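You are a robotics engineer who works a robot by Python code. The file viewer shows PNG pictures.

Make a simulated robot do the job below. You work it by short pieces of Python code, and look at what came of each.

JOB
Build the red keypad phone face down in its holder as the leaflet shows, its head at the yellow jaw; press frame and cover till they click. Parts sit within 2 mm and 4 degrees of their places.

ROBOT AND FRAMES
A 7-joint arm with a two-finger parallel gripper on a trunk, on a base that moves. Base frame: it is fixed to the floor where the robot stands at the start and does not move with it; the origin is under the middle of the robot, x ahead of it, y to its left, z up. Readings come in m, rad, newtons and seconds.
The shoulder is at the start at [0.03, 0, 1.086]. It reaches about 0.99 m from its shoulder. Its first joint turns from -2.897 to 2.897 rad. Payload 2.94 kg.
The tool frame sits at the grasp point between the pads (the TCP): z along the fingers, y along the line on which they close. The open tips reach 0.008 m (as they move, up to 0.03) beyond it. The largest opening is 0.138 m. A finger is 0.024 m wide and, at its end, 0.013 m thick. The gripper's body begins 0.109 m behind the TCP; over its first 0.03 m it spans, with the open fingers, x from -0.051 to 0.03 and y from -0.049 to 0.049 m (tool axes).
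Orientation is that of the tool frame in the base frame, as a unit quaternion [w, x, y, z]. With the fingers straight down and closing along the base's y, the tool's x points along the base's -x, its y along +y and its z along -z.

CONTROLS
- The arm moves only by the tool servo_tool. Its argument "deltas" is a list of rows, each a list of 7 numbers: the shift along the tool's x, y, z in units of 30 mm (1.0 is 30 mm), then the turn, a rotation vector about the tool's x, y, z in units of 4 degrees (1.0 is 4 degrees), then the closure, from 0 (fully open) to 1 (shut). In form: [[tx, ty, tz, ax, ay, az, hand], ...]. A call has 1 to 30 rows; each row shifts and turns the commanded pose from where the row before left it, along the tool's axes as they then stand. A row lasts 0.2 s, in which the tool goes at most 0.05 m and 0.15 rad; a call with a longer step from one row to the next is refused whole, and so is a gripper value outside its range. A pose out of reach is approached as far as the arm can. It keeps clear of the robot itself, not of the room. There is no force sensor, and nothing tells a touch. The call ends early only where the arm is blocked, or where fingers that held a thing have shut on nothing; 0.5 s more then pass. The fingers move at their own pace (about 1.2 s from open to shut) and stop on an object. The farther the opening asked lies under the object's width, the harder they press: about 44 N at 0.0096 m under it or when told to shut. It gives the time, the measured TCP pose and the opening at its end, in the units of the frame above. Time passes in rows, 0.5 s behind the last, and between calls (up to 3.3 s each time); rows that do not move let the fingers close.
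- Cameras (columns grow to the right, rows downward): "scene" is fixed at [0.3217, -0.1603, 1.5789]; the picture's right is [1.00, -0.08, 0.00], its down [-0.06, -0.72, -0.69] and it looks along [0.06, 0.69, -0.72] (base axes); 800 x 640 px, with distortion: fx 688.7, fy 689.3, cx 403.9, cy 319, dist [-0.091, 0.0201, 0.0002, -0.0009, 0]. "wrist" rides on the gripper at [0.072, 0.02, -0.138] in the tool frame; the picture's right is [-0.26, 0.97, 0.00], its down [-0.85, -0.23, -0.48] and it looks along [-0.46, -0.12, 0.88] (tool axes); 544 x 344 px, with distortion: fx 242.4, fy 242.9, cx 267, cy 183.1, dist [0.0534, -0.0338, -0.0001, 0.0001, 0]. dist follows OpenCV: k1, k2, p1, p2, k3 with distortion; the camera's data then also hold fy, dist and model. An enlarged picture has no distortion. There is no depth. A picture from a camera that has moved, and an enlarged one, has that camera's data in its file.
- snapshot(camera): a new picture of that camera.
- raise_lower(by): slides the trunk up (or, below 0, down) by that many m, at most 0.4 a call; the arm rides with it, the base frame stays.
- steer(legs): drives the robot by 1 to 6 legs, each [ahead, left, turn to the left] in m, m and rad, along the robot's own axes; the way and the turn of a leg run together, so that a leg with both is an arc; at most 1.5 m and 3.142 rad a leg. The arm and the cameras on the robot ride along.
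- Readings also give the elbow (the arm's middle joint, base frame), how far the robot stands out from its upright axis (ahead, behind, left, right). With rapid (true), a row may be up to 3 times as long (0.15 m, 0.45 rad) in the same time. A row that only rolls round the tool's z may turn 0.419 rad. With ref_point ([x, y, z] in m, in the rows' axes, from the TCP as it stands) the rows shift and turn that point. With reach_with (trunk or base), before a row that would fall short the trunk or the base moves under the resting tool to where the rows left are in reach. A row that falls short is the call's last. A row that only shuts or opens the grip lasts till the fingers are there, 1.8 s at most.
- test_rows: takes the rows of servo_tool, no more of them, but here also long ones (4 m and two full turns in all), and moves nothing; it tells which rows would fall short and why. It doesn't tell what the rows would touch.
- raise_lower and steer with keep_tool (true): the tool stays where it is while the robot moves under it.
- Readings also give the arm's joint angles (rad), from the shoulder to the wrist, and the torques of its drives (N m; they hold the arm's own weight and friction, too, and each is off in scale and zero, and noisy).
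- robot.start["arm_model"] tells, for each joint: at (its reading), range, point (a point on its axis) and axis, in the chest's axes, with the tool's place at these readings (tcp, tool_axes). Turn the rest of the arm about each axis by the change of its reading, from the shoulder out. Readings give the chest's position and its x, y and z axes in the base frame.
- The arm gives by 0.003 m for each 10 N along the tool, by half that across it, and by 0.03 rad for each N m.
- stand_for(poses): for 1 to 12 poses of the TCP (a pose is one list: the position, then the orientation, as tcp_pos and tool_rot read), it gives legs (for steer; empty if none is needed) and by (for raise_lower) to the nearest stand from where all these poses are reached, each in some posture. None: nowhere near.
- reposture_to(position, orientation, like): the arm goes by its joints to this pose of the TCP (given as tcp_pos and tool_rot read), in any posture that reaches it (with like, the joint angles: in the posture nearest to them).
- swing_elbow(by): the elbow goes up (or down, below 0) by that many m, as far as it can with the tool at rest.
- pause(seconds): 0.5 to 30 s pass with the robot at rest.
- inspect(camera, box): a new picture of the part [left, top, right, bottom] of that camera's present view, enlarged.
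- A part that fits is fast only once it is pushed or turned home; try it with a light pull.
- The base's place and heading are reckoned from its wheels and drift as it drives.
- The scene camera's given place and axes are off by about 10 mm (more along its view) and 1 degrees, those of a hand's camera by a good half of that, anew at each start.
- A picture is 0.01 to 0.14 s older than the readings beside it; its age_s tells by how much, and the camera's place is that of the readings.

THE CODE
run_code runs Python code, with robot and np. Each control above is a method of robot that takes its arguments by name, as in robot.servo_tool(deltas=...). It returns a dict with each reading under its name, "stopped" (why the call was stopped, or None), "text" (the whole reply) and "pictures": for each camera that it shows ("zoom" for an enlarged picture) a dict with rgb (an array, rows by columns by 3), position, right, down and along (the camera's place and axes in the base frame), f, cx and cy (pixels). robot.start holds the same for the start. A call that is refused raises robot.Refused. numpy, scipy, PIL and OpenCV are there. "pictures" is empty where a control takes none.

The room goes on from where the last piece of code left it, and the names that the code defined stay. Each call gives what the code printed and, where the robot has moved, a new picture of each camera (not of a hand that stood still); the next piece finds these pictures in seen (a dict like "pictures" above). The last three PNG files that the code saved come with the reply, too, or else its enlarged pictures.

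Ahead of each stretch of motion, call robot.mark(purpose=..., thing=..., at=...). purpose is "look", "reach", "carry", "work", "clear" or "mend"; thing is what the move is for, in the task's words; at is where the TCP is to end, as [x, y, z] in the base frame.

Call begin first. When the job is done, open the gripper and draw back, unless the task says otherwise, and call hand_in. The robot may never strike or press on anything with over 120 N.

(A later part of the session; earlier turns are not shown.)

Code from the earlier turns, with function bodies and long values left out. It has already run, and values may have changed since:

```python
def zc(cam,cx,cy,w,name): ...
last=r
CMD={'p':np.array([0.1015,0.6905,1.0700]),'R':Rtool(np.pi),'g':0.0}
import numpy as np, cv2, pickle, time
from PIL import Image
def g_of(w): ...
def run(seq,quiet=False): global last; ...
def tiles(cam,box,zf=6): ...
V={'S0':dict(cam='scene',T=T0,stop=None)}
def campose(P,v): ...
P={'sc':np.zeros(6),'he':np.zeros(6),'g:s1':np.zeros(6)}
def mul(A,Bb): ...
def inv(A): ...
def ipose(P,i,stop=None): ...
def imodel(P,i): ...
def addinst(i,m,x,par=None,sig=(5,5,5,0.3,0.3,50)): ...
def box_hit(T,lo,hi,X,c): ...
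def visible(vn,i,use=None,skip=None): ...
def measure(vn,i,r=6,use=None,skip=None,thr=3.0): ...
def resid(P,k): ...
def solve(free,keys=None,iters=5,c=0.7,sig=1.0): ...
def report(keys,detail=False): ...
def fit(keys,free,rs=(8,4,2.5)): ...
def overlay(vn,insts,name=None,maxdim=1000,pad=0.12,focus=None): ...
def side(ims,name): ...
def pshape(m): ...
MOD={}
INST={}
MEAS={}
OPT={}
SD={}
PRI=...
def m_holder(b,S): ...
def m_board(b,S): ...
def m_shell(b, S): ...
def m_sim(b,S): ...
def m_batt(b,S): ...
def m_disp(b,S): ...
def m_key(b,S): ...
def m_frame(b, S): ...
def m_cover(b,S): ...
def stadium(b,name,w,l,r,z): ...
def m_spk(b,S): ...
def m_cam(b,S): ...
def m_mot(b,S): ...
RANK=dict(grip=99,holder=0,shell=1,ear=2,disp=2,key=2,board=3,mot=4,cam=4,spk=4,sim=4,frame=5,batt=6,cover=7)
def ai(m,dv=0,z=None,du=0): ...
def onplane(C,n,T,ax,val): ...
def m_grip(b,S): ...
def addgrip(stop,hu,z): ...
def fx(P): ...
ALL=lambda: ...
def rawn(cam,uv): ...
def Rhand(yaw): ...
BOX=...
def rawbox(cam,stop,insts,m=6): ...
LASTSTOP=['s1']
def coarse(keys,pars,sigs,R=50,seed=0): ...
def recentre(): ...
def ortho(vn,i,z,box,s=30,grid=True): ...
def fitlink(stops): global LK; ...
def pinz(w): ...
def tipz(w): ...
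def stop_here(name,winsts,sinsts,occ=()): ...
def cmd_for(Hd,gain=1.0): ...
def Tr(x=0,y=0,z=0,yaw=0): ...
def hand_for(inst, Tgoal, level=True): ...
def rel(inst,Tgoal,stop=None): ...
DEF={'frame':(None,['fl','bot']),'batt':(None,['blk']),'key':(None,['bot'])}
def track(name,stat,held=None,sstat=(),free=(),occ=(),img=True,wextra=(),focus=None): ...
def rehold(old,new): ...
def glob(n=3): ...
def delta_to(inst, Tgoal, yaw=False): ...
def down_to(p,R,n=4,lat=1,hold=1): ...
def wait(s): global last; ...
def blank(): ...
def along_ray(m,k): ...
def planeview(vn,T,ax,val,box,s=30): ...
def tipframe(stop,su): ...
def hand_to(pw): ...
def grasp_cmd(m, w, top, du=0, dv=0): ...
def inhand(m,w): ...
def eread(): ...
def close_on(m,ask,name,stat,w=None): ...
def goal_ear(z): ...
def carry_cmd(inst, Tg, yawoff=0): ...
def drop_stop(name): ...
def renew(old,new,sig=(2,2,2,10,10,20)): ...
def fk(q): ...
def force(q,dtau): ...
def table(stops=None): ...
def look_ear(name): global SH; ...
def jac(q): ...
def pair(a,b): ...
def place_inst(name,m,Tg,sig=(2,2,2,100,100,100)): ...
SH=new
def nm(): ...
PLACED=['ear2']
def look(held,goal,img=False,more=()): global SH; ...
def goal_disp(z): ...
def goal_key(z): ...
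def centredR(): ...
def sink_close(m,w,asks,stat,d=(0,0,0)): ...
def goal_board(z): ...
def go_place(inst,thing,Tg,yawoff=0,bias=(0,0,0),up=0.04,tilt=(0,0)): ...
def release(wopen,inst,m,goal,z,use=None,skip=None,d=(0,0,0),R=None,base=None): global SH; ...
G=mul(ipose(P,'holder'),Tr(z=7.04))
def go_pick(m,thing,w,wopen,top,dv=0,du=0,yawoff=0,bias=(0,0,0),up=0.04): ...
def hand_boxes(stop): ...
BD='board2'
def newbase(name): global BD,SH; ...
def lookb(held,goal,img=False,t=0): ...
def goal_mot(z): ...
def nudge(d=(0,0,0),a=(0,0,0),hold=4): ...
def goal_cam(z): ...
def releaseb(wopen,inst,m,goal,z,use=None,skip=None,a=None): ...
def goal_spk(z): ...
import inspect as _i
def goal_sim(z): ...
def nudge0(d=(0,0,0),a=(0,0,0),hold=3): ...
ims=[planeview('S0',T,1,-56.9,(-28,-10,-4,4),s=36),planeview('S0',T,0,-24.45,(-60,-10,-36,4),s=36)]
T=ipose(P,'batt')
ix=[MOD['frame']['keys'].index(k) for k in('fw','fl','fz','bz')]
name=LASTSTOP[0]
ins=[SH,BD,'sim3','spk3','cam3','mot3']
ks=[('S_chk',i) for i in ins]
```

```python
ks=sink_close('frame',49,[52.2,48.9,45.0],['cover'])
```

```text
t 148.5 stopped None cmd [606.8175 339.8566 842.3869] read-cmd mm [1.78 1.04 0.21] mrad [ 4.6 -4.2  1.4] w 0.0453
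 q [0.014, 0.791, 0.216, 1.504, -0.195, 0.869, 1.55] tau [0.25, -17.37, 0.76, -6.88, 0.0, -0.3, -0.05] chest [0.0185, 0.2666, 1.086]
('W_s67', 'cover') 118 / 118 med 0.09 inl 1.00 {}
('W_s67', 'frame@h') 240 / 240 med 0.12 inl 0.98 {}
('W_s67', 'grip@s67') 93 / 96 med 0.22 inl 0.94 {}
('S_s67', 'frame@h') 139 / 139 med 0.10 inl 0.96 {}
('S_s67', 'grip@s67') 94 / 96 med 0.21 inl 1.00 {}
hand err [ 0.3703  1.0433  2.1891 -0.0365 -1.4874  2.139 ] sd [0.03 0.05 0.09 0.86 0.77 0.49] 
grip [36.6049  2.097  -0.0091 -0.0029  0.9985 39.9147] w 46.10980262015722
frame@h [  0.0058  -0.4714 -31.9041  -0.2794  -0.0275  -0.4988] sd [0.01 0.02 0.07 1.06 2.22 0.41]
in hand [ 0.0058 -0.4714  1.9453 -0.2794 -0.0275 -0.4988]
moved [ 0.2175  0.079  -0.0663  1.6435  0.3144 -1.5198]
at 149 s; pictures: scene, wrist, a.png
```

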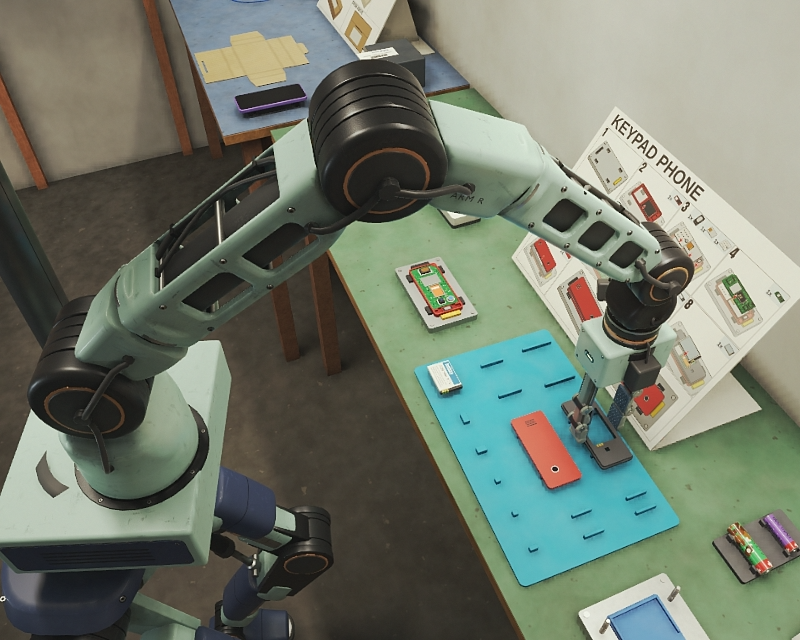

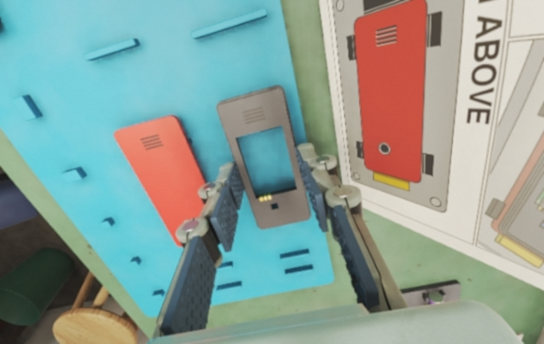

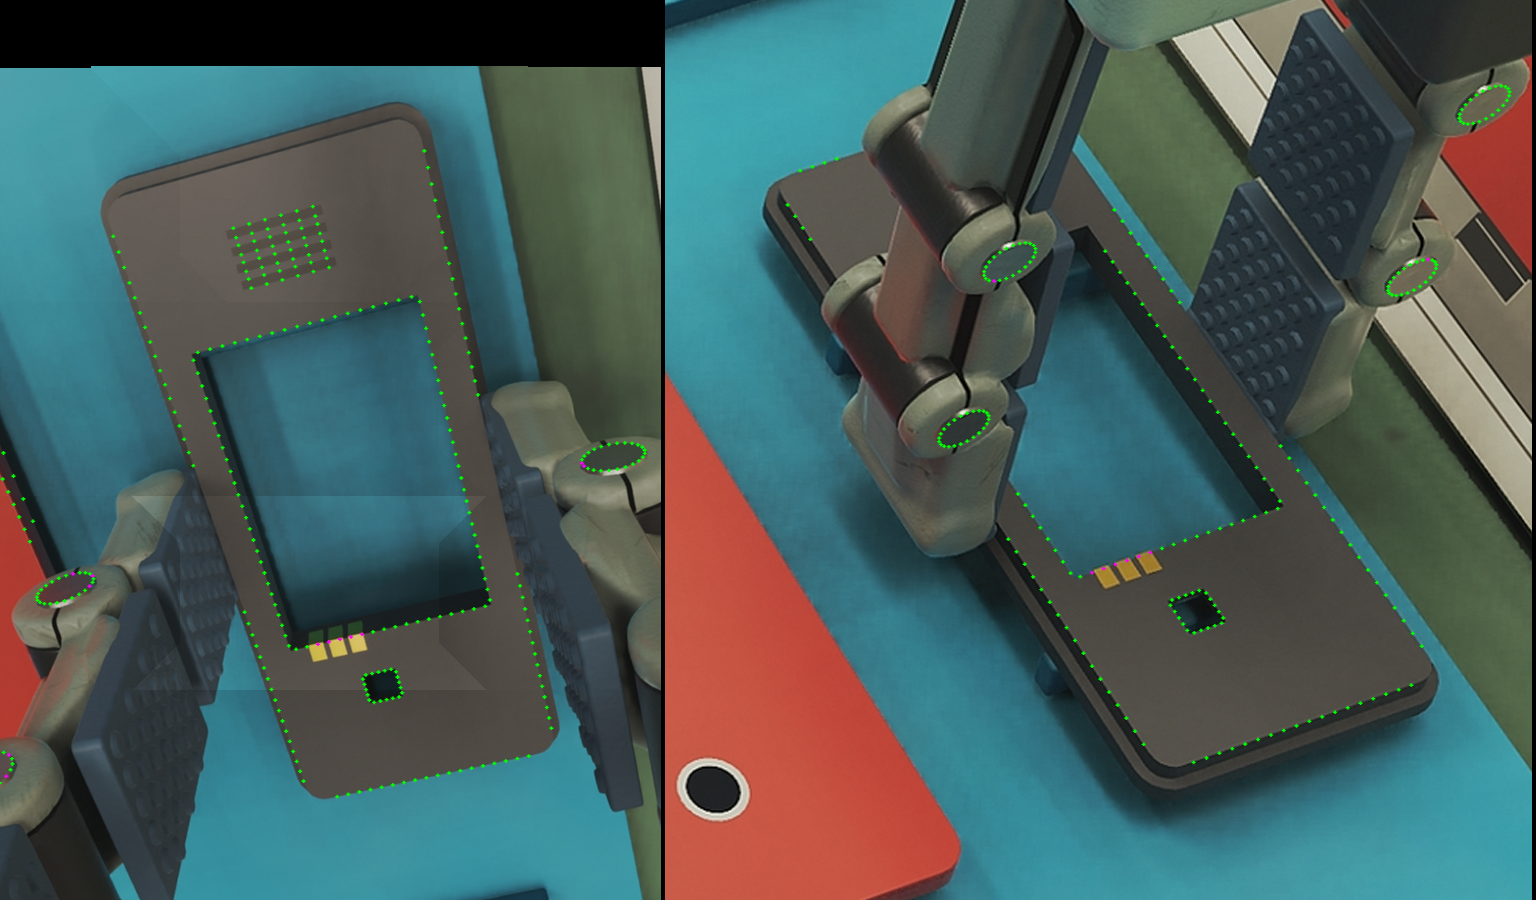

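```python
run([(CMD['p'],CMD['R'],g_of(0.0415))]*2)
addinst('frame@h1','frame',P['p:frame@h'],par='hand',sig=(1,1,1,20,20,10))
track(nm(),['cover'],'frame@h1',focus=['frame@h1']);print('in hand',inhand('frame@h1',45.6));print('moved',rel('frame@h1',ipose(P,'frame')))
print(force(last['joint angles'],np.array(last['joint torques'])-np.array([0.19, -19.52, 1.03, -8.11, -0.01, -0.08, -0.06])))
```

```text
t 149.3 stopped None cmd [606.8175 339.8566 842.3869] read-cmd mm [1.78 1.04 0.31] mrad [ 4.6 -4.2  1.4] w 0.0453
 q [0.014, 0.789, 0.216, 1.504, -0.195, 0.867, 1.55] tau [0.17, -16.96, 0.84, -7.42, -0.02, -0.3, -0.03] chest [0.0185, 0.2666, 1.086]
('W_s68', 'cover') 118 / 118 med 0.08 inl 1.00 {}
('W_s68', 'frame@h1') 239 / 239 med 0.15 inl 0.98 {}
('W_s68', 'grip@s68') 93 / 96 med 0.21 inl 0.94 {}
('S_s68', 'frame@h1') 140 / 140 med 0.08 inl 0.96 {}
('S_s68', 'grip@s68') 92 / 96 med 0.19 inl 1.00 {}
hand err [ 0.3608  1.0105  2.3448  0.7143 -2.1635  1.764 ] sd [0.03 0.05 0.08 0.84 0.75 0.49] 
grip [36.4032  2.0636 -0.0063 -0.0019  0.9866 39.942 ] w 45.70640238167328
frame@h1 [  0.0391  -0.4597 -31.9784  -2.0166   0.3046  -0.3753] sd [0.01 0.02 0.07 1.04 2.21 0.4 ]
in hand [ 0.0391 -0.4597  1.9614 -2.0166  0.3046 -0.3753]
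moved [ 0.2597  0.079   0.0149  0.4351 -0.2148 -1.7704]
[-0.7956 -0.1743  4.5466]
at 149 s; pictures: scene, wrist, a.png
```

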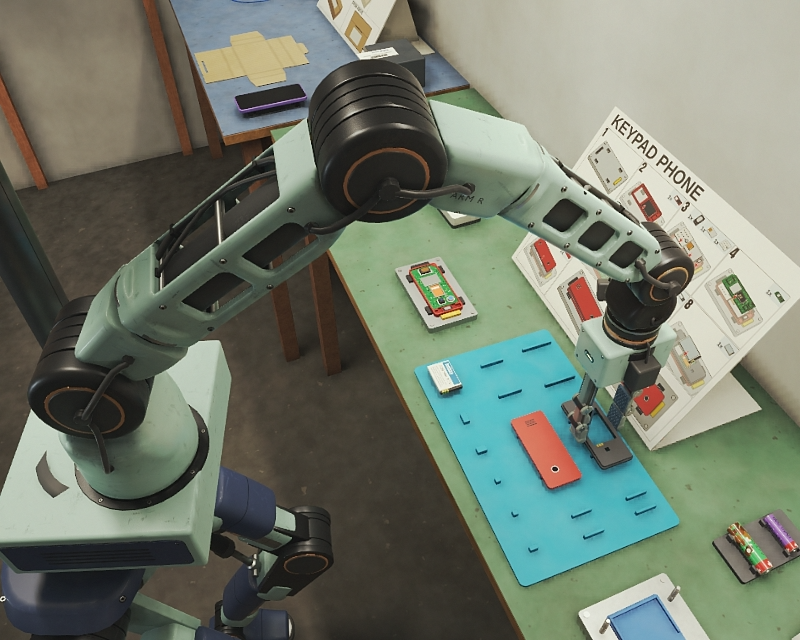

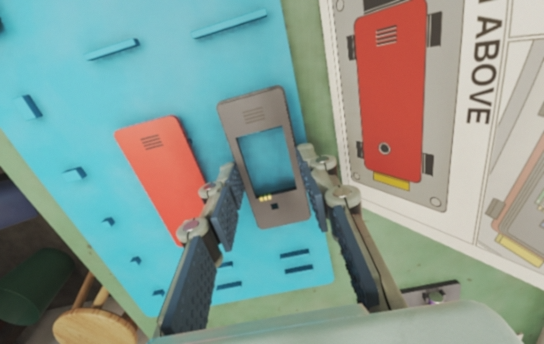

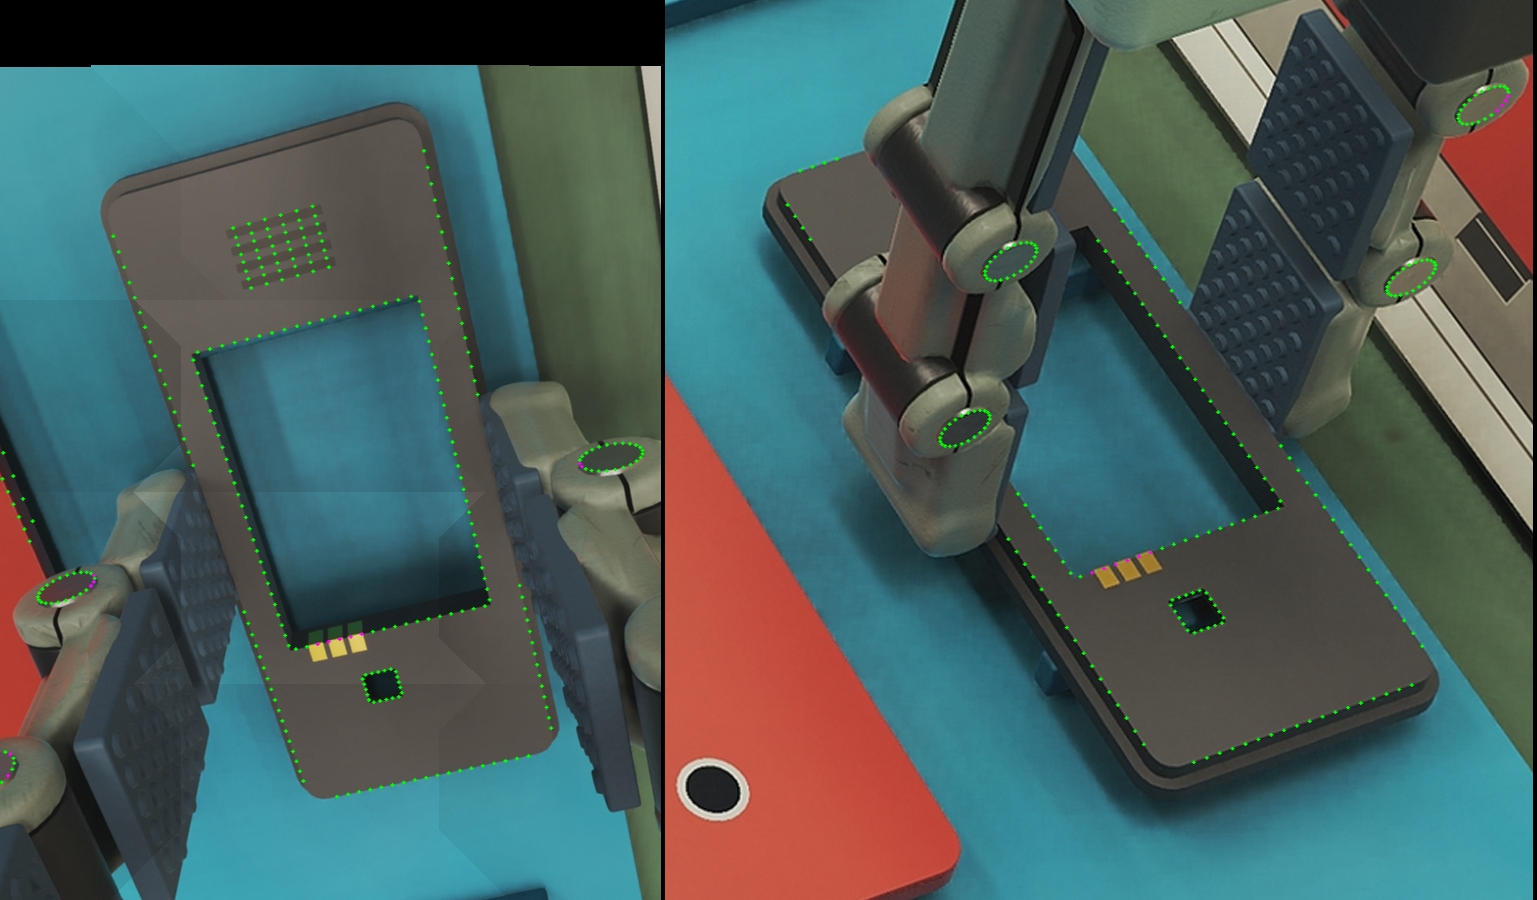

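```python
def goal_frame(z): return mul(ipose(P,SH),Tr(0,0,z))
go_place('frame@h1','frame',goal_frame(8.6),bias=(0.2,-0.3,0.0))
addinst('frame@h2','frame',P['p:frame@h1'],par='hand',sig=(.5,.5,.5,15,15,5))
look('frame@h2',goal_frame,img=True)
```

```text
23
t 154.0 stopped None cmd [415.8296 631.6213 854.2267] read-cmd mm [ 1.57  1.98 -0.83] mrad [ 4.1 -1.5 -0.6] w 0.0453
 q [-0.586, 0.675, 0.262, 1.7, -0.227, 0.792, 2.211] tau [0.3, -17.41, 1.09, -8.07, -0.04, -0.1, -0.04] chest [0.0178, 0.2658, 1.0872]
('W_s69', 'shells69') none
('W_s69', 'holder') 186 / 187 med 0.09 inl 1.00 {}
('W_s69', 'frame@h2') 239 / 240 med 0.09 inl 0.98 {}
('W_s69', 'grip@s69') 89 / 96 med 0.25 inl 0.96 {}
('S_s69', 'frame@h2') 180 / 180 med 0.09 inl 1.00 {}
('S_s69', 'shells69') 51 / 55 med 0.71 inl 0.65 {'out.L': 1.3}
('S_s69', 'grip@s69') 95 / 96 med 0.19 inl 0.89 {}
hand err [ 0.3987  0.14    0.2238  2.0571 -0.2009 -0.4955] sd [0.03 0.03 0.04 0.64 0.58 0.31] 
grip [36.3138  2.062   0.0006 -0.0078  0.9869 39.9593] w 45.527602310431696
frame@h2 [ -0.0022  -0.4795 -32.166   -1.0014  -1.6932  -0.3378] sd [0.01 0.02 0.04 0.76 2.31 0.39]
shells69 [417.3532 629.3534 813.5285   0.2406  -1.1797 323.7046] sd [0.24 0.3  0.29 1.   1.   5.62]
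shell in holder [ 0.7304 -1.9567 -0.0971  0.0752 -1.0809  8.6635]
REL [ -0.2913   2.2412   8.7547   1.1735  -0.6741 -10.1944] tip0 over rim 6.98
 s69 cmd [415.83 631.62 854.23] [  0.5   0.7 314.3] act [416.23 631.76 854.45] [  2.4  -0.2 313.9] | camrd [-7.   2.  -8.6] fk-vis [ 1.61 -0.22 -0.8 ] [ 2.7 -2.9 -0.8] [0.0178, 0.2658, 1.0872]
at 154 s; pictures: scene, wrist, a.png
```

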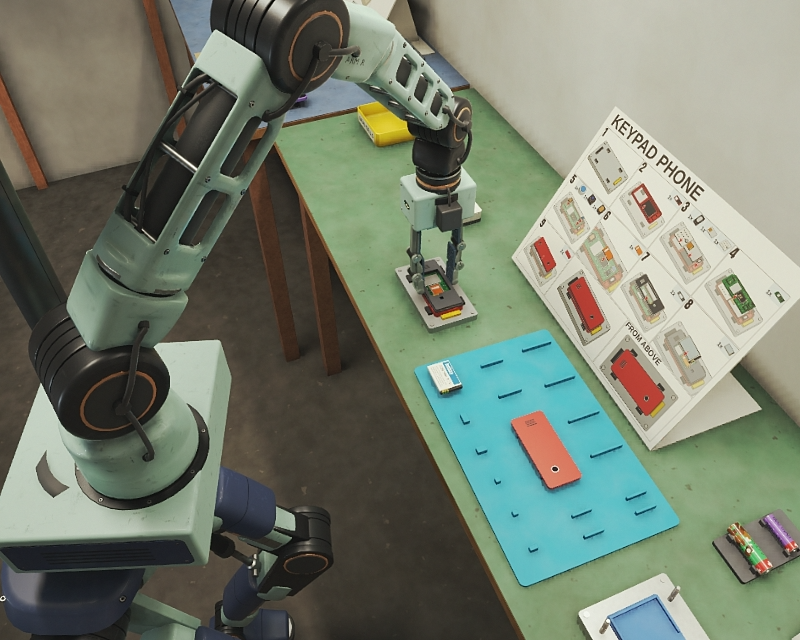

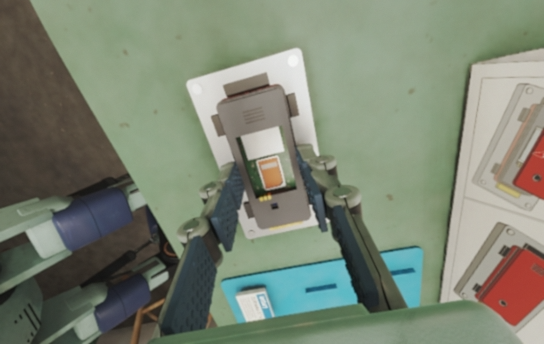

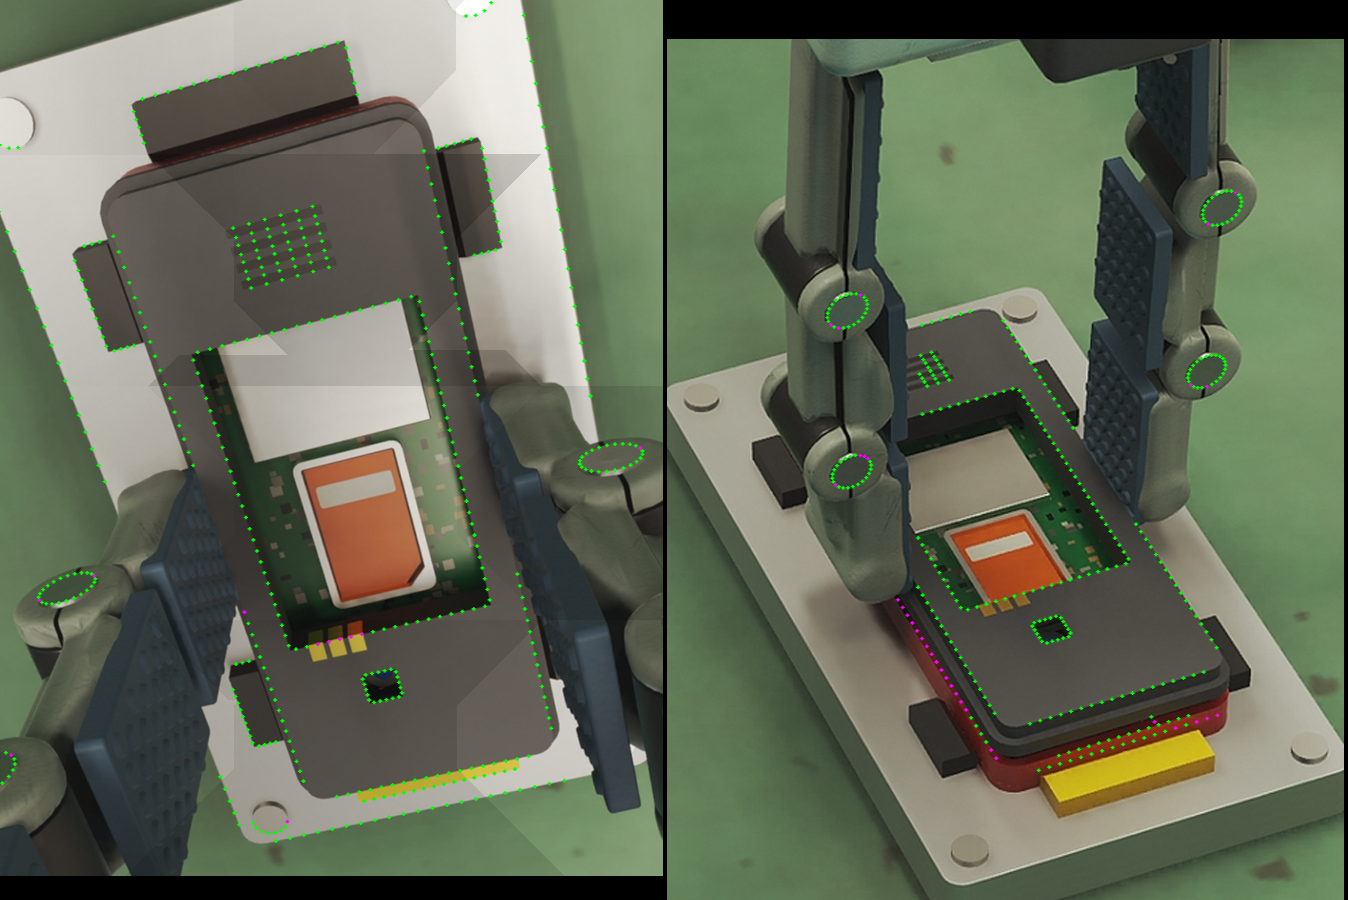

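```python
for k in [('W_s69','shells69'),('S_s69','shells69')]: MEAS.pop(k,None)
SH='shellchk';P['p:'+SH]=(P['p:shellchk']+P['p:shells65'])/2
BD0=mul(inv(ipose(P,SH)),ipose(P,'boards65'))
print(sorted(set(imodel(P,BD)['name'])));print(sorted(set(imodel(P,SH)['name'])))
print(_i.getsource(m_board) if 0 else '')
ks=[('W_s69','holder'),('W_s69','frame@h2'),('S_s69','frame@h2'),('W_s69','grip@s69'),('S_s69','grip@s69')]
fit(ks,['g:s69','p:frame@h2','p:grip@s69'],rs=(3,2))
print(rel('frame@h2',goal_frame(0)))
T=goal_frame(0)
side([planeview('S_s69',T,1,-56.95,(-28,-8,28,10),s=16),planeview('S_s69',T,0,-24.48,(-60,-8,-10,10),s=16)],'a.png')
```

```text
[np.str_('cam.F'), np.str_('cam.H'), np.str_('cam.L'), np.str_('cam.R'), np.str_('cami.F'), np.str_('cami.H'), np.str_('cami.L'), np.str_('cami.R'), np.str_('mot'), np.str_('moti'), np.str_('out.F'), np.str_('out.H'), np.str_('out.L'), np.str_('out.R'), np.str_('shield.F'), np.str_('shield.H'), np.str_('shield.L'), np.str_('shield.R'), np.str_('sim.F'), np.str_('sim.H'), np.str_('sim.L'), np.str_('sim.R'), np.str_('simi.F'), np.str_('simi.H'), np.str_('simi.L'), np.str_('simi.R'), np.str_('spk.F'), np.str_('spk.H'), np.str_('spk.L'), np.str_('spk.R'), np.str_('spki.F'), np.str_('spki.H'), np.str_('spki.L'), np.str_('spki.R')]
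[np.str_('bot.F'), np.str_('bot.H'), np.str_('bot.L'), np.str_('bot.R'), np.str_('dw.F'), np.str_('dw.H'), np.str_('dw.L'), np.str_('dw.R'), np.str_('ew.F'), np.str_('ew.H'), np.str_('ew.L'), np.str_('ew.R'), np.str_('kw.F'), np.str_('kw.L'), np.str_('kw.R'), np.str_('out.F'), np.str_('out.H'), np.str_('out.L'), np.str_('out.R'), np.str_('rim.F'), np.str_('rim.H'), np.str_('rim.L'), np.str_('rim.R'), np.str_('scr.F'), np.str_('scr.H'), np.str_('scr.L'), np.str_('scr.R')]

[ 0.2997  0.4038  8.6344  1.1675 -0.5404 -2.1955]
at 154 s; pictures: a.png
```

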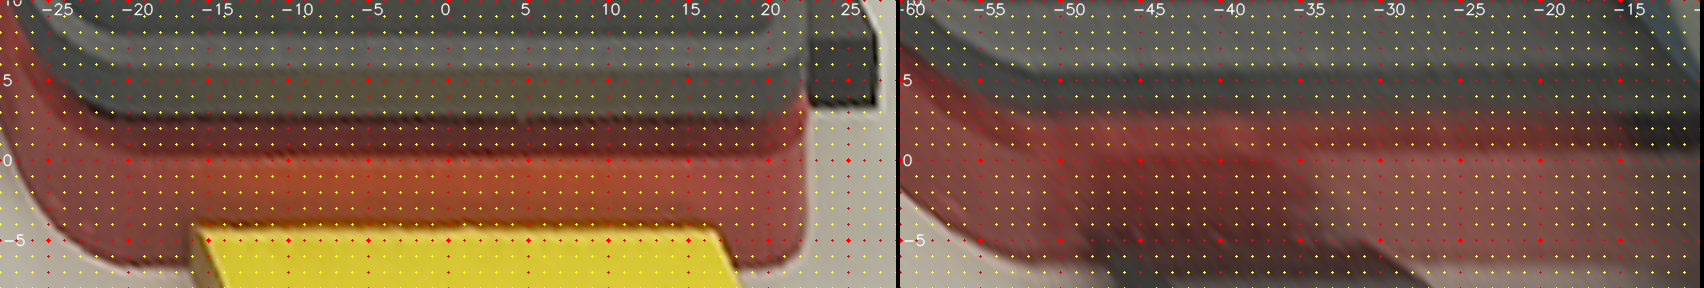

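```python
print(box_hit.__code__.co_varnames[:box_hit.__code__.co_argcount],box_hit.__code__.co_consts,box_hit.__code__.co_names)
import dis
dis.dis(visible)
```

```text
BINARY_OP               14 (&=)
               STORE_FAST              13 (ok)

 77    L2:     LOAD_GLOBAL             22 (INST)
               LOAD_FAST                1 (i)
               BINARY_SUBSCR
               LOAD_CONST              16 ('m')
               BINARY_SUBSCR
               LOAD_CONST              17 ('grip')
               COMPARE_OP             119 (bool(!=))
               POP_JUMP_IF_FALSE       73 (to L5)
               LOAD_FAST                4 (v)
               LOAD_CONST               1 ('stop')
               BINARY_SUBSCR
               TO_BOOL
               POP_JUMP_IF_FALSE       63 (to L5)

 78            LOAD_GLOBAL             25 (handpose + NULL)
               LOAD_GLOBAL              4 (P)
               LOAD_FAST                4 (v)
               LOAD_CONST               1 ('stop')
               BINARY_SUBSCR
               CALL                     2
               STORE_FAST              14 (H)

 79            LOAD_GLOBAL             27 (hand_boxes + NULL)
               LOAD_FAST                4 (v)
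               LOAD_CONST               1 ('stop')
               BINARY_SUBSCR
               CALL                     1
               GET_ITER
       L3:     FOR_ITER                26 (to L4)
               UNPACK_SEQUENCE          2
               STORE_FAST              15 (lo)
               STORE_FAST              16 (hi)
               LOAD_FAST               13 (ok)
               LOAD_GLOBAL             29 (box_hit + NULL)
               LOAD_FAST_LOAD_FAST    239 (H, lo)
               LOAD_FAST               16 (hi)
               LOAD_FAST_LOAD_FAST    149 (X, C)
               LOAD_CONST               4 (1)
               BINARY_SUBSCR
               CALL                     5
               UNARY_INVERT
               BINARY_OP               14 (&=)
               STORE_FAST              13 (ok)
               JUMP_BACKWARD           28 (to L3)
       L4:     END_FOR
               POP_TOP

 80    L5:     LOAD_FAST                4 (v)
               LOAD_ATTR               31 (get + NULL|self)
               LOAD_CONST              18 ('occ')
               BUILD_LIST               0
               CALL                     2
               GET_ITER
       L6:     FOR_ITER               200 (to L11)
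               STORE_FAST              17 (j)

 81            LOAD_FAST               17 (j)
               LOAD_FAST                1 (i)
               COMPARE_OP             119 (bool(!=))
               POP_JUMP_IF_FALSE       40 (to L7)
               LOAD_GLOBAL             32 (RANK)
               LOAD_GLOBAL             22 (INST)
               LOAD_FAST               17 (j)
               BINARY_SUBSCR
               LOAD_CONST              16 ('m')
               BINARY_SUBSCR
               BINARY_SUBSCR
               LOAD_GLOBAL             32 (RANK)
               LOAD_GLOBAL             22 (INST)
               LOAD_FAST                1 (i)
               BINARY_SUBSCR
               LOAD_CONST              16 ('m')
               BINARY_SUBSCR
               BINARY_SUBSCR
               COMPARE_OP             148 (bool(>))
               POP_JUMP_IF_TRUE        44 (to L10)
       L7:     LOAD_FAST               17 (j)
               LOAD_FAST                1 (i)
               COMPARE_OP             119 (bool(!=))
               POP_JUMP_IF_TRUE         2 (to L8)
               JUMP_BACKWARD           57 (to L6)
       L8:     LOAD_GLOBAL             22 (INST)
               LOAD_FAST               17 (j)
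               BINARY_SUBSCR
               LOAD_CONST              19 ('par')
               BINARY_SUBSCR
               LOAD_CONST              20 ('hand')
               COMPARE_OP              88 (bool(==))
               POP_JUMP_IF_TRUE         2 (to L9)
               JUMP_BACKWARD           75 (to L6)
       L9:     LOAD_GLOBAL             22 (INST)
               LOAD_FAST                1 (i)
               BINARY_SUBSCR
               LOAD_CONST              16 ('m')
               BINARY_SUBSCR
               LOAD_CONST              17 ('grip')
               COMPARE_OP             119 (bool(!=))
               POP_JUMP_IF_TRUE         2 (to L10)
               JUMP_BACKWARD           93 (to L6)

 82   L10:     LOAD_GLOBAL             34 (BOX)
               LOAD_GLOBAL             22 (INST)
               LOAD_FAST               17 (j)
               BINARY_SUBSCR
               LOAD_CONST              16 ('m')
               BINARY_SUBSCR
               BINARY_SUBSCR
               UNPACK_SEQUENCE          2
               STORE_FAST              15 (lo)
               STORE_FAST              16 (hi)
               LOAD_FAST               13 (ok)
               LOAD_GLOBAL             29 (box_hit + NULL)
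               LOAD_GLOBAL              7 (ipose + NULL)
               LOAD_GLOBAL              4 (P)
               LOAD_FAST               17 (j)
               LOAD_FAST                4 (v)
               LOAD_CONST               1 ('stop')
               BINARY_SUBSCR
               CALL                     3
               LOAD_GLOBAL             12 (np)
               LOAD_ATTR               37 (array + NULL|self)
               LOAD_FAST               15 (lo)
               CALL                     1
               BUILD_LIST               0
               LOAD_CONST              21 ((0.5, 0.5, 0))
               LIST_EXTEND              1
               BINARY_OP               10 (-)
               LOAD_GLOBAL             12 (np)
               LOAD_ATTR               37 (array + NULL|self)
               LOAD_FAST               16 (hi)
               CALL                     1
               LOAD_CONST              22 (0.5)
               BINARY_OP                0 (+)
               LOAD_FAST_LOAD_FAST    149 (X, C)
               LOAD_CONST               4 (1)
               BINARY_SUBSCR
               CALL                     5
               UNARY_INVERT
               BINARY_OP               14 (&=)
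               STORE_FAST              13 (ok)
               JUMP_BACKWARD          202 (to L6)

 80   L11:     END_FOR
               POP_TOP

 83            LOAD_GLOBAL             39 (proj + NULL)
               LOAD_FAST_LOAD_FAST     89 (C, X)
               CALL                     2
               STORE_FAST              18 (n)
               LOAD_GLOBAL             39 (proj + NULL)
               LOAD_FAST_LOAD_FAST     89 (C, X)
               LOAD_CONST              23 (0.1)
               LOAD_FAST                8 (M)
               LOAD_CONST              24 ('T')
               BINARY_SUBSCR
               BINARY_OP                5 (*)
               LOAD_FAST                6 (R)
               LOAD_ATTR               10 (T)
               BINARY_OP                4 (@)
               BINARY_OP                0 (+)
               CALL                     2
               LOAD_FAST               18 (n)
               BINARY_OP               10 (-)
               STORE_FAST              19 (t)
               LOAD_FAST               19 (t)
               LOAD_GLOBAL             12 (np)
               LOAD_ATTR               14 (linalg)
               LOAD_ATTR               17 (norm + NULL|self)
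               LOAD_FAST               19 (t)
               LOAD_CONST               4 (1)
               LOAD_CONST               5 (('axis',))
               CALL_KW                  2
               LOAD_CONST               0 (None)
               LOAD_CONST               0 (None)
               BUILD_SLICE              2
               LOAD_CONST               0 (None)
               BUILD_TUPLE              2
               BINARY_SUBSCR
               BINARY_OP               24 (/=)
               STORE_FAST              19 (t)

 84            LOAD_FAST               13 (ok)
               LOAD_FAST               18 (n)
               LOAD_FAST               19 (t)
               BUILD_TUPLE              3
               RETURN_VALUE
at 154 s; pictures: none, as the robot has not moved
```

```python
_visible0=visible
FB=[((-25,-57.5,-7),(-17,57.5,.3)),((17,-57.5,-7),(25,57.5,.3)),((-25,-57.5,-7),(25,-22.4,.3)),((-25,30.4,-7),(25,57.5,.3))]
def visible(vn,i,use=None,skip=None):
    v=V[vn];occ=v.get('occ',[]);fr=[j for j in occ if INST[j]['m']=='frame' and j!=i]
    if not fr or INST[i]['m'] not in('board','sim'): return _visible0(vn,i,use,skip)
    v['occ']=[j for j in occ if j not in fr]
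    try: ok,n,t=_visible0(vn,i,use,skip)
    finally: v['occ']=occ
    R,p=ipose(P,i,v['stop']);X=imodel(P,i)['X']@R.T+p;C=campose(P,v)
    for j in fr:
        for lo,hi in FB: ok&=~box_hit(ipose(P,j,v['stop']),np.array(lo),np.array(hi),X,C[1])
    return ok,n,t
def lookf(held,name=None,img=False,zs=.3,rs=(1,1)):
    global BD,SH
    new=name is None
    if new:
        name=nm();track(name,['holder'],held,sstat=[],occ=[SH]+PLACED,img=False)
    renew(BD,'board'+name,(1,1,zs,rs[0],rs[1],10));PLACED[PLACED.index(BD)]='board'+name;BD='board'+name
    ks=[(c+name,BD) for c in('W_','S_')]
    for k in ks: OPT[k]=(['sim','simi','shield'],None);V[k[0]]['occ']=[SH]+PLACED+[held]
    coarse(ks,['p:'+BD],[np.minimum([.5,.5,3,15,15,5],PRI['p:'+BD][1])]);fit(ks,['p:'+BD],rs=(5,3,2));report(ks)
    place_inst('shellf'+name,'shell',mul(ipose(P,BD),inv(BD0)));SH='shellf'+name
    x=rel(held,goal_frame(0));print('shell in holder',rel(SH,G),'sd',SD['p:'+BD].round(2));print('REL',x,'need (world)',(ipose(P,SH)[0]@-x[:3])[:2].round(2),'in hand',inhand(held,45.6).round(2))
    table([name])
    if img: side([overlay('W_'+name,[BD,held,'holder'],maxdim=900,pad=.1,focus=[held]),overlay('S_'+name,[BD,held],maxdim=900,pad=.15,focus=[held])],'a.png')
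    else: blank()
lookf('frame@h2','s69',img=True)
```

```text
('W_s69', 'boards69') 67 / 67 med 0.08 inl 1.00 {}
('S_s69', 'boards69') 50 / 50 med 0.06 inl 1.00 {}
shell in holder [ 0.3299  0.0663 -0.1381 -0.2639 -1.2546 -0.0195] sd [0.02 0.03 0.05 0.95 0.99 1.5 ]
REL [ 0.0916  0.2128  8.7956  1.5162 -0.4883 -1.5135] need (world) [-0.01 -0.23] in hand [-0.   -0.48  1.77 -1.   -1.69 -0.34]
 s69 cmd [415.83 631.62 854.23] [  0.5   0.7 314.3] act [416.23 631.76 854.45] [  2.4  -0.2 313.8] | camrd [-7.   2.  -8.6] fk-vis [ 1.61 -0.22 -0.8 ] [ 2.7 -2.9 -0.8] [0.0178, 0.2658, 1.0872]
at 154 s; pictures: a.png
```

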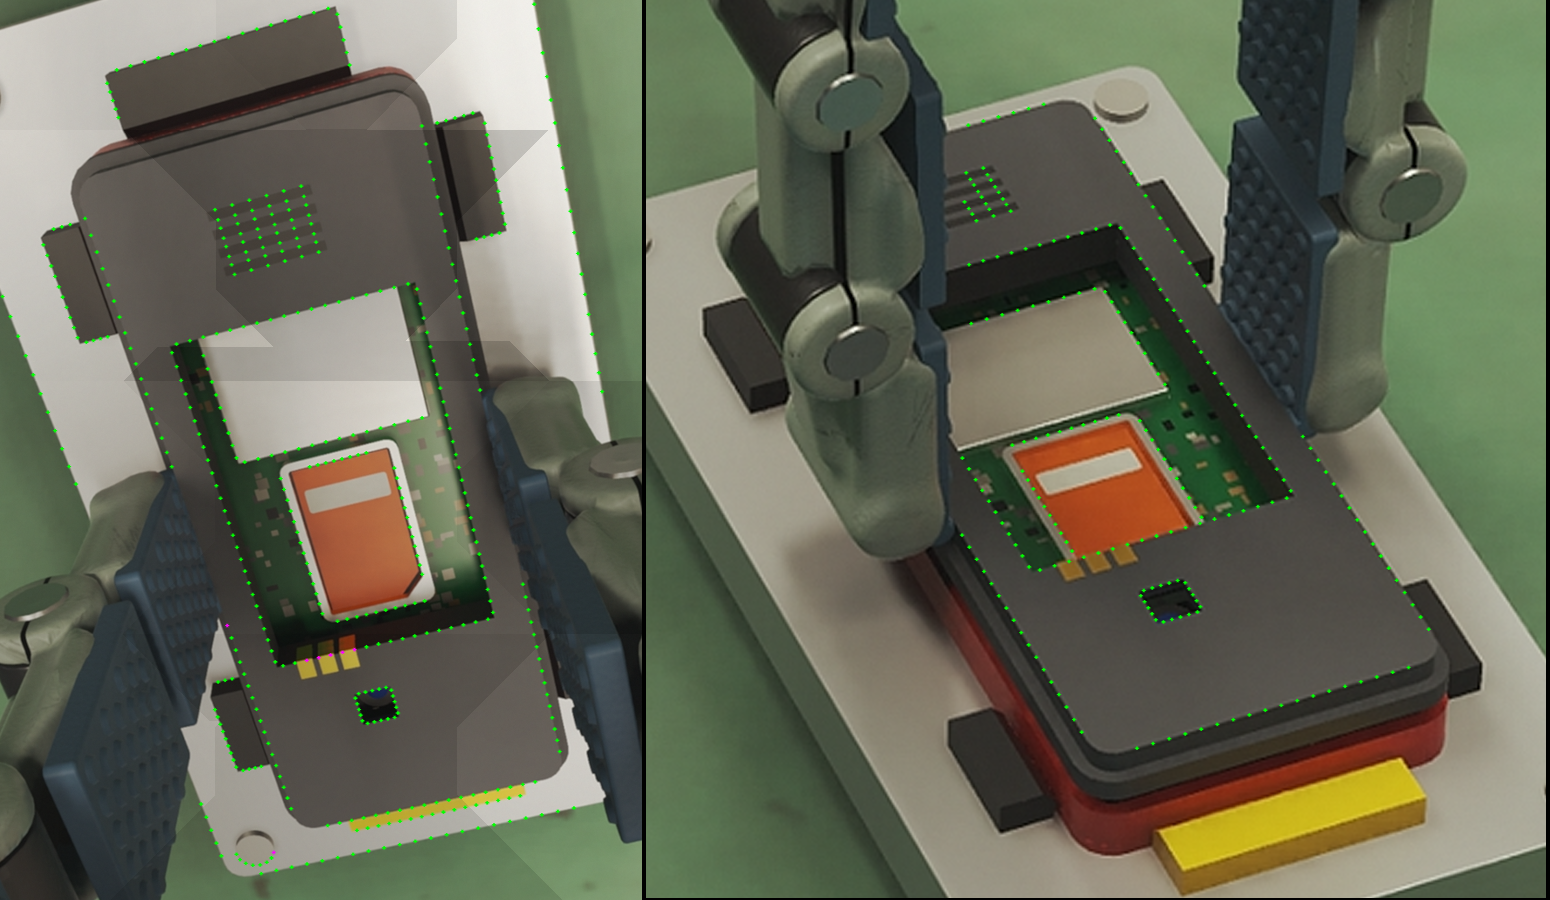

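```python
t0=np.array(last['joint torques'])
run(down_to(CMD['p']+np.array([0.05,0.15,-3])/1000,CMD['R'],2,1,hold=3))
lookf('frame@h2')
print(force(last['joint angles'],np.array(last['joint torques'])-t0))
T=goal_frame(0);vn='S_'+LASTSTOP[0]
side([planeview(vn,T,1,-56.95,(-28,-8,28,10),s=16),planeview(vn,T,0,-24.48,(-60,-8,-10,10),s=16)],'a.png')
```

```text
t 155.1 stopped None cmd [415.8796 631.7713 851.2267] read-cmd mm [ 1.02 -0.27  1.27] mrad [ 4.1 -1.5 -0.6] w 0.0453
 q [-0.586, 0.677, 0.26, 1.703, -0.227, 0.787, 2.21] tau [0.46, -16.05, 0.71, -6.93, -0.11, 0.11, -0.04] chest [0.0176, 0.2658, 1.0872]
('W_s70', 'holder') 187 / 188 med 0.12 inl 1.00 {}
('W_s70', 'frame@h2') 240 / 240 med 0.12 inl 0.98 {}
('W_s70', 'grip@s70') 87 / 96 med 0.18 inl 0.97 {}
('S_s70', 'frame@h2') 180 / 180 med 0.12 inl 0.99 {'top.R': -0.7}
('S_s70', 'grip@s70') 94 / 96 med 0.20 inl 0.95 {}
hand err [ 0.4264 -0.647   1.735   2.9826 -0.0179 -0.4375] sd [0.03 0.03 0.03 0.58 0.58 0.3 ] 
grip [36.3144  2.06   -0.0001 -0.0043  0.9806 39.9568] w 45.52871518751089
frame@h2 [  0.0036  -0.4804 -32.1585  -1.1107  -1.7755  -0.3328] sd [0.01 0.01 0.02 0.51 1.65 0.28]
('W_s70', 'boards70') 67 / 67 med 0.11 inl 1.00 {}
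('S_s70', 'boards70') 52 / 52 med 0.06 inl 1.00 {}
shell in holder [ 0.3452  0.0408 -0.1014 -0.4212 -1.2667 -0.4563] sd [0.02 0.03 0.05 0.95 0.99 1.5 ]
REL [-0.0398 -0.3634  7.2773  2.507  -0.6811 -1.0134] need (world) [-0.06  0.36] in hand [ 0.   -0.48  1.78 -1.11 -1.78 -0.33]
 s70 cmd [415.88 631.77 851.23] [  0.5   0.7 314.3] act [416.31 631.12 852.96] [  3.4  -0.3 313.9] | camrd [-8.4  1.9 -8.2] fk-vis [ 1.93 -1.   -1.1 ] [ 0.9 -3.4 -2.7] [0.0176, 0.2658, 1.0872]
[0.2034 0.7418 2.607 ]
at 155 s; pictures: scene, wrist, a.png
```

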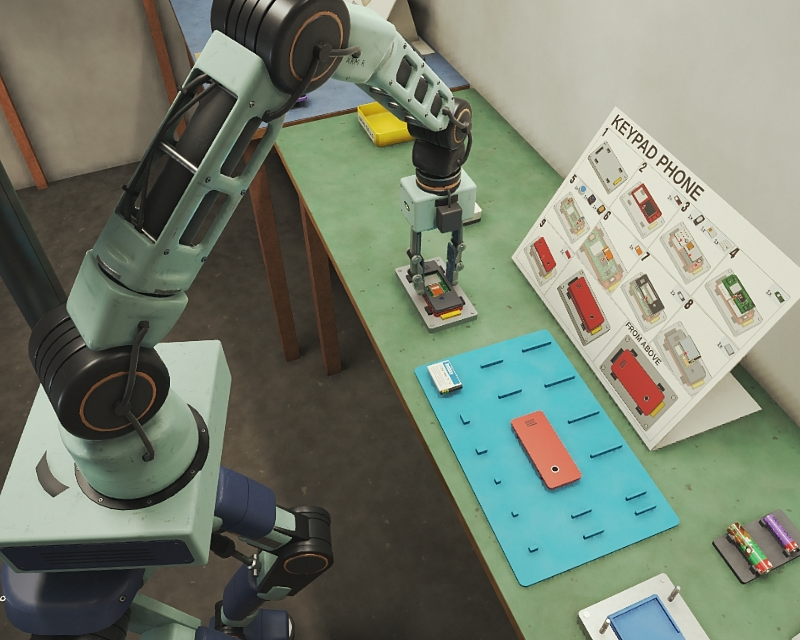

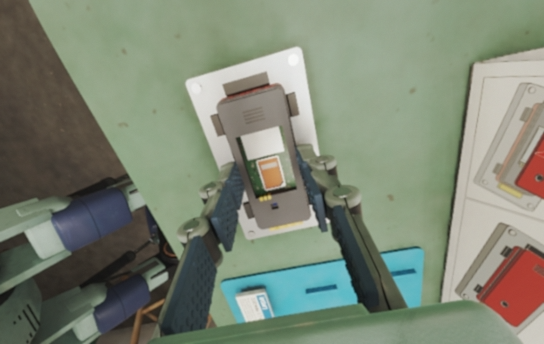

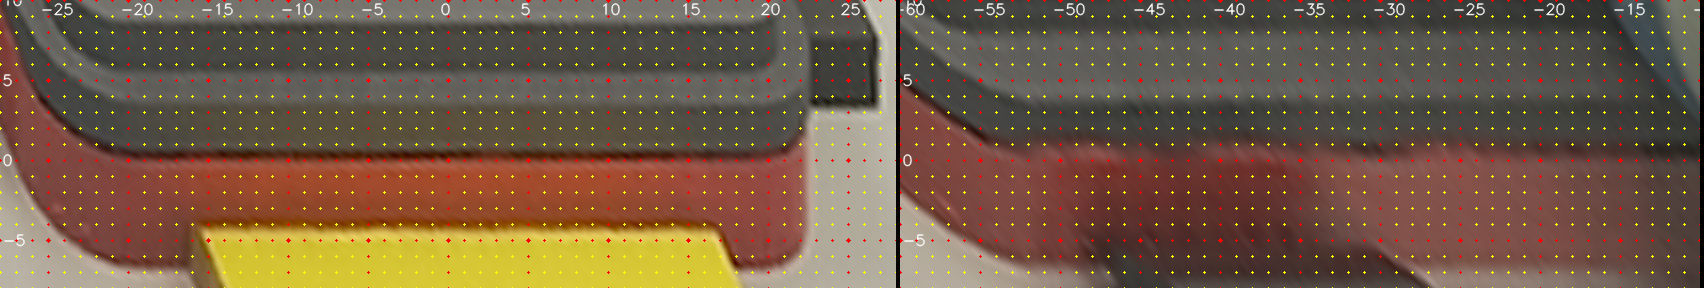

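```python
def sideview():
    T=goal_frame(0);vn='S_'+LASTSTOP[0]
    side([planeview(vn,T,1,-56.95,(-28,-8,28,10),s=16),planeview(vn,T,0,-24.48,(-60,-8,-10,10),s=16)],'a.png')
def Fz(): return force(last['joint angles'],np.array(last['joint torques'])-t0).round(1)
p=CMD['p']+np.array([0,0.5,-5])/1000
robot.mark(purpose='work',thing='frame',at=[float(x) for x in p])
run(down_to(p,CMD['R'],4,1,hold=2))
lookf('frame@h2');print(Fz());sideview()
```

```text
t 156.4 stopped None cmd [415.8796 632.2713 846.2267] read-cmd mm [1.62 0.13 4.67] mrad [ 4.1 -1.5 -0.6] w 0.0453
 q [-0.572, 0.686, 0.283, 1.698, -0.248, 0.792, 2.225] tau [-0.75, -12.4, 1.32, -5.67, 0.13, -0.81, -0.01] chest [0.0178, 0.2645, 1.0861]
('W_s71', 'holder') 189 / 189 med 0.12 inl 0.99 {}
('W_s71', 'frame@h2') 240 / 240 med 0.12 inl 0.98 {}
('W_s71', 'grip@s71') 88 / 96 med 0.24 inl 0.94 {}
('S_s71', 'frame@h2') 179 / 179 med 0.13 inl 0.99 {}
('S_s71', 'grip@s71') 96 / 96 med 0.19 inl 0.95 {}
hand err [ 0.4196 -0.6757  5.6094  1.876   0.1806  0.0547] sd [0.03 0.03 0.03 0.55 0.59 0.29] 
grip [36.3139  2.0707 -0.0005 -0.0014  0.9909 39.9427] w 45.52783228677034
frame@h2 [  0.0045  -0.4795 -32.1503  -1.1139  -1.7241  -0.3269] sd [0.01 0.01 0.02 0.41 1.36 0.23]
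('W_s71', 'boards71') 68 / 68 med 0.07 inl 1.00 {}
('S_s71', 'boards71') 41 / 41 med 0.10 inl 1.00 {}
shell in holder [ 0.4136  0.2048 -0.1672 -0.5293 -1.287  -0.1319] sd [0.02 0.03 0.06 0.95 0.99 1.42]
REL [ 0.0139 -0.1085  6.226   1.6208 -0.0792 -0.8382] need (world) [-0.04  0.1 ] in hand [ 0.   -0.48  1.79 -1.11 -1.72 -0.33]
 s71 cmd [415.88 632.27 846.23] [  0.5   0.7 314.3] act [416.3  631.6  851.84] [  2.4   0.3 314.4] | camrd [-5.5  2.2 -8.8] fk-vis [ 1.2  -0.24 -1.93] [-0.2 -1.   1.3] [0.0178, 0.2645, 1.0861]
[-0.4 -2.5 11.5]
at 156 s; pictures: scene, wrist, a.png
```

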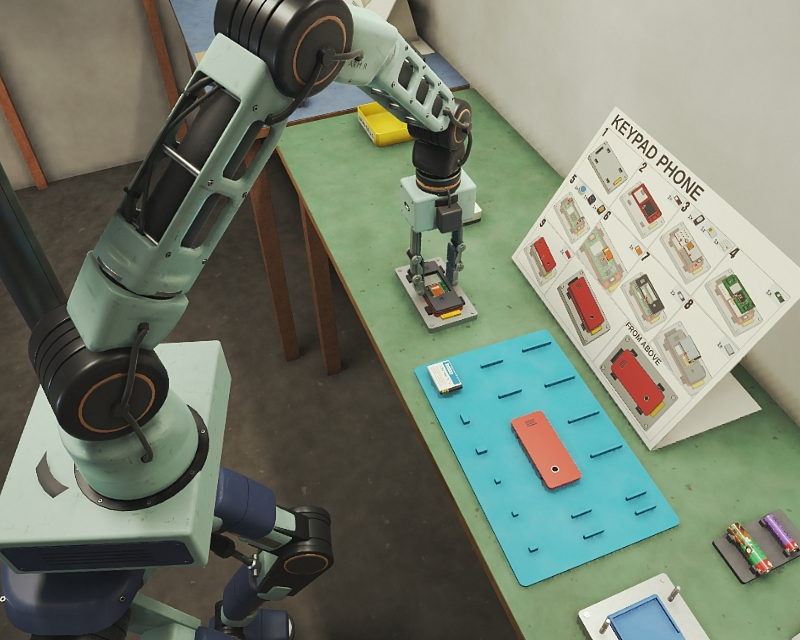

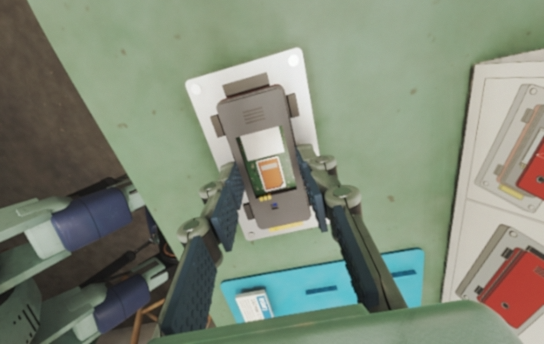

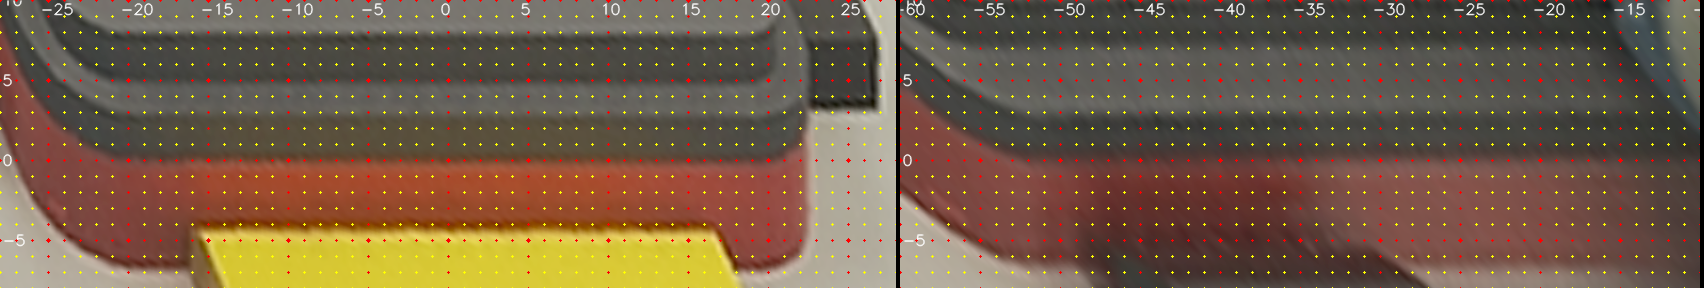

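```python
p0=CMD['p'].copy();R=CMD['R'];g=CMD['g']
robot.mark(purpose='work',thing='frame',at=[float(x) for x in p0+np.array([0,-0.3,7.2])/1000])
run([(p0+np.array([0,dy,dz])/1000,R,g) for dy,dz in [(-.3,-2),(-.3,-4),(-.3,-5),(-.3,-5),(-.3,-5),(-.3,-2),(-.3,2),(-.3,5),(-.3,6.4),(-.3,7.2),(-.3,7.2),(-.3,7.2)]])
P['p:'+BD][2]+=1.0
lookf('frame@h2',zs=2,rs=(5,5),img=True);print(Fz())
```

```text
t 158.9 stopped None cmd [415.8796 631.9713 853.4267] read-cmd mm [-0.18  1.13 -0.23] mrad [ 1.3 -2.  -0.6] w 0.0453
 q [-0.576, 0.677, 0.279, 1.702, -0.243, 0.794, 2.225] tau [0.08, -17.67, 1.82, -8.73, 0.22, -0.23, -0.06] chest [0.0196, 0.2651, 1.086]
('W_s72', 'holder') 89 / 168 med 0.25 inl 0.74 {'jaw.eb': 1.7, 'jaw.ot': -1.6}
('W_s72', 'frame@h2') 239 / 240 med 0.11 inl 0.97 {}
('W_s72', 'grip@s72') 87 / 96 med 0.24 inl 0.95 {}
('S_s72', 'frame@h2') 68 / 180 med 1.03 inl 0.47 {'hole.H': -0.8, 'top.H': 1.1, 'top.L': -2.1, 'top.R': 1.1, 'win.R': -1.0}
('S_s72', 'grip@s72') 78 / 96 med 0.94 inl 0.53 {}
hand err [ 0.911   1.0599  6.4677 -4.4603 -7.8538  1.0006] sd [0.05 0.07 0.09 1.35 0.92 0.75] 
grip [36.301   2.0836 -0.     -0.0139  0.9791 39.9369] w 45.50195583434488
frame@h2 [  0.0045  -0.4781 -32.1476  -0.9371  -1.4929  -0.3443] sd [0.01 0.01 0.02 0.37 1.23 0.2 ]
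('W_s72', 'boards72') 68 / 68 med 0.36 inl 0.79 {'sim.H': 2.5, 'simi.R': -0.8}
('S_s72', 'boards72') 35 / 44 med 0.20 inl 0.63 {'shield.R': 1.9, 'simi.L': 2.3}
shell in holder [ 0.7597 -0.9228  2.6493  0.3438 -1.2915  4.7078] sd [0.03 0.04 0.08 3.99 4.54 1.85]
REL [ 0.7797  1.9645 11.4738 -7.5916 -5.5265 -4.7389] need (world) [-0.11 -2.1 ] in hand [ 0.   -0.48  1.79 -0.94 -1.49 -0.34]
 s72 cmd [415.88 631.97 853.43] [  0.5   0.7 314.3] act [416.79 633.03 859.89] [ -6.1  -5.4 315.3] | camrd [-1.8  9.6 -8.3] fk-vis [-0.68 -2.11 -6.75] [ 6.3  6.8 -2.4] [0.0196, 0.2651, 1.086]
[ 0.6 -1.  -1.1]
at 159 s; pictures: scene, wrist, a.png
```

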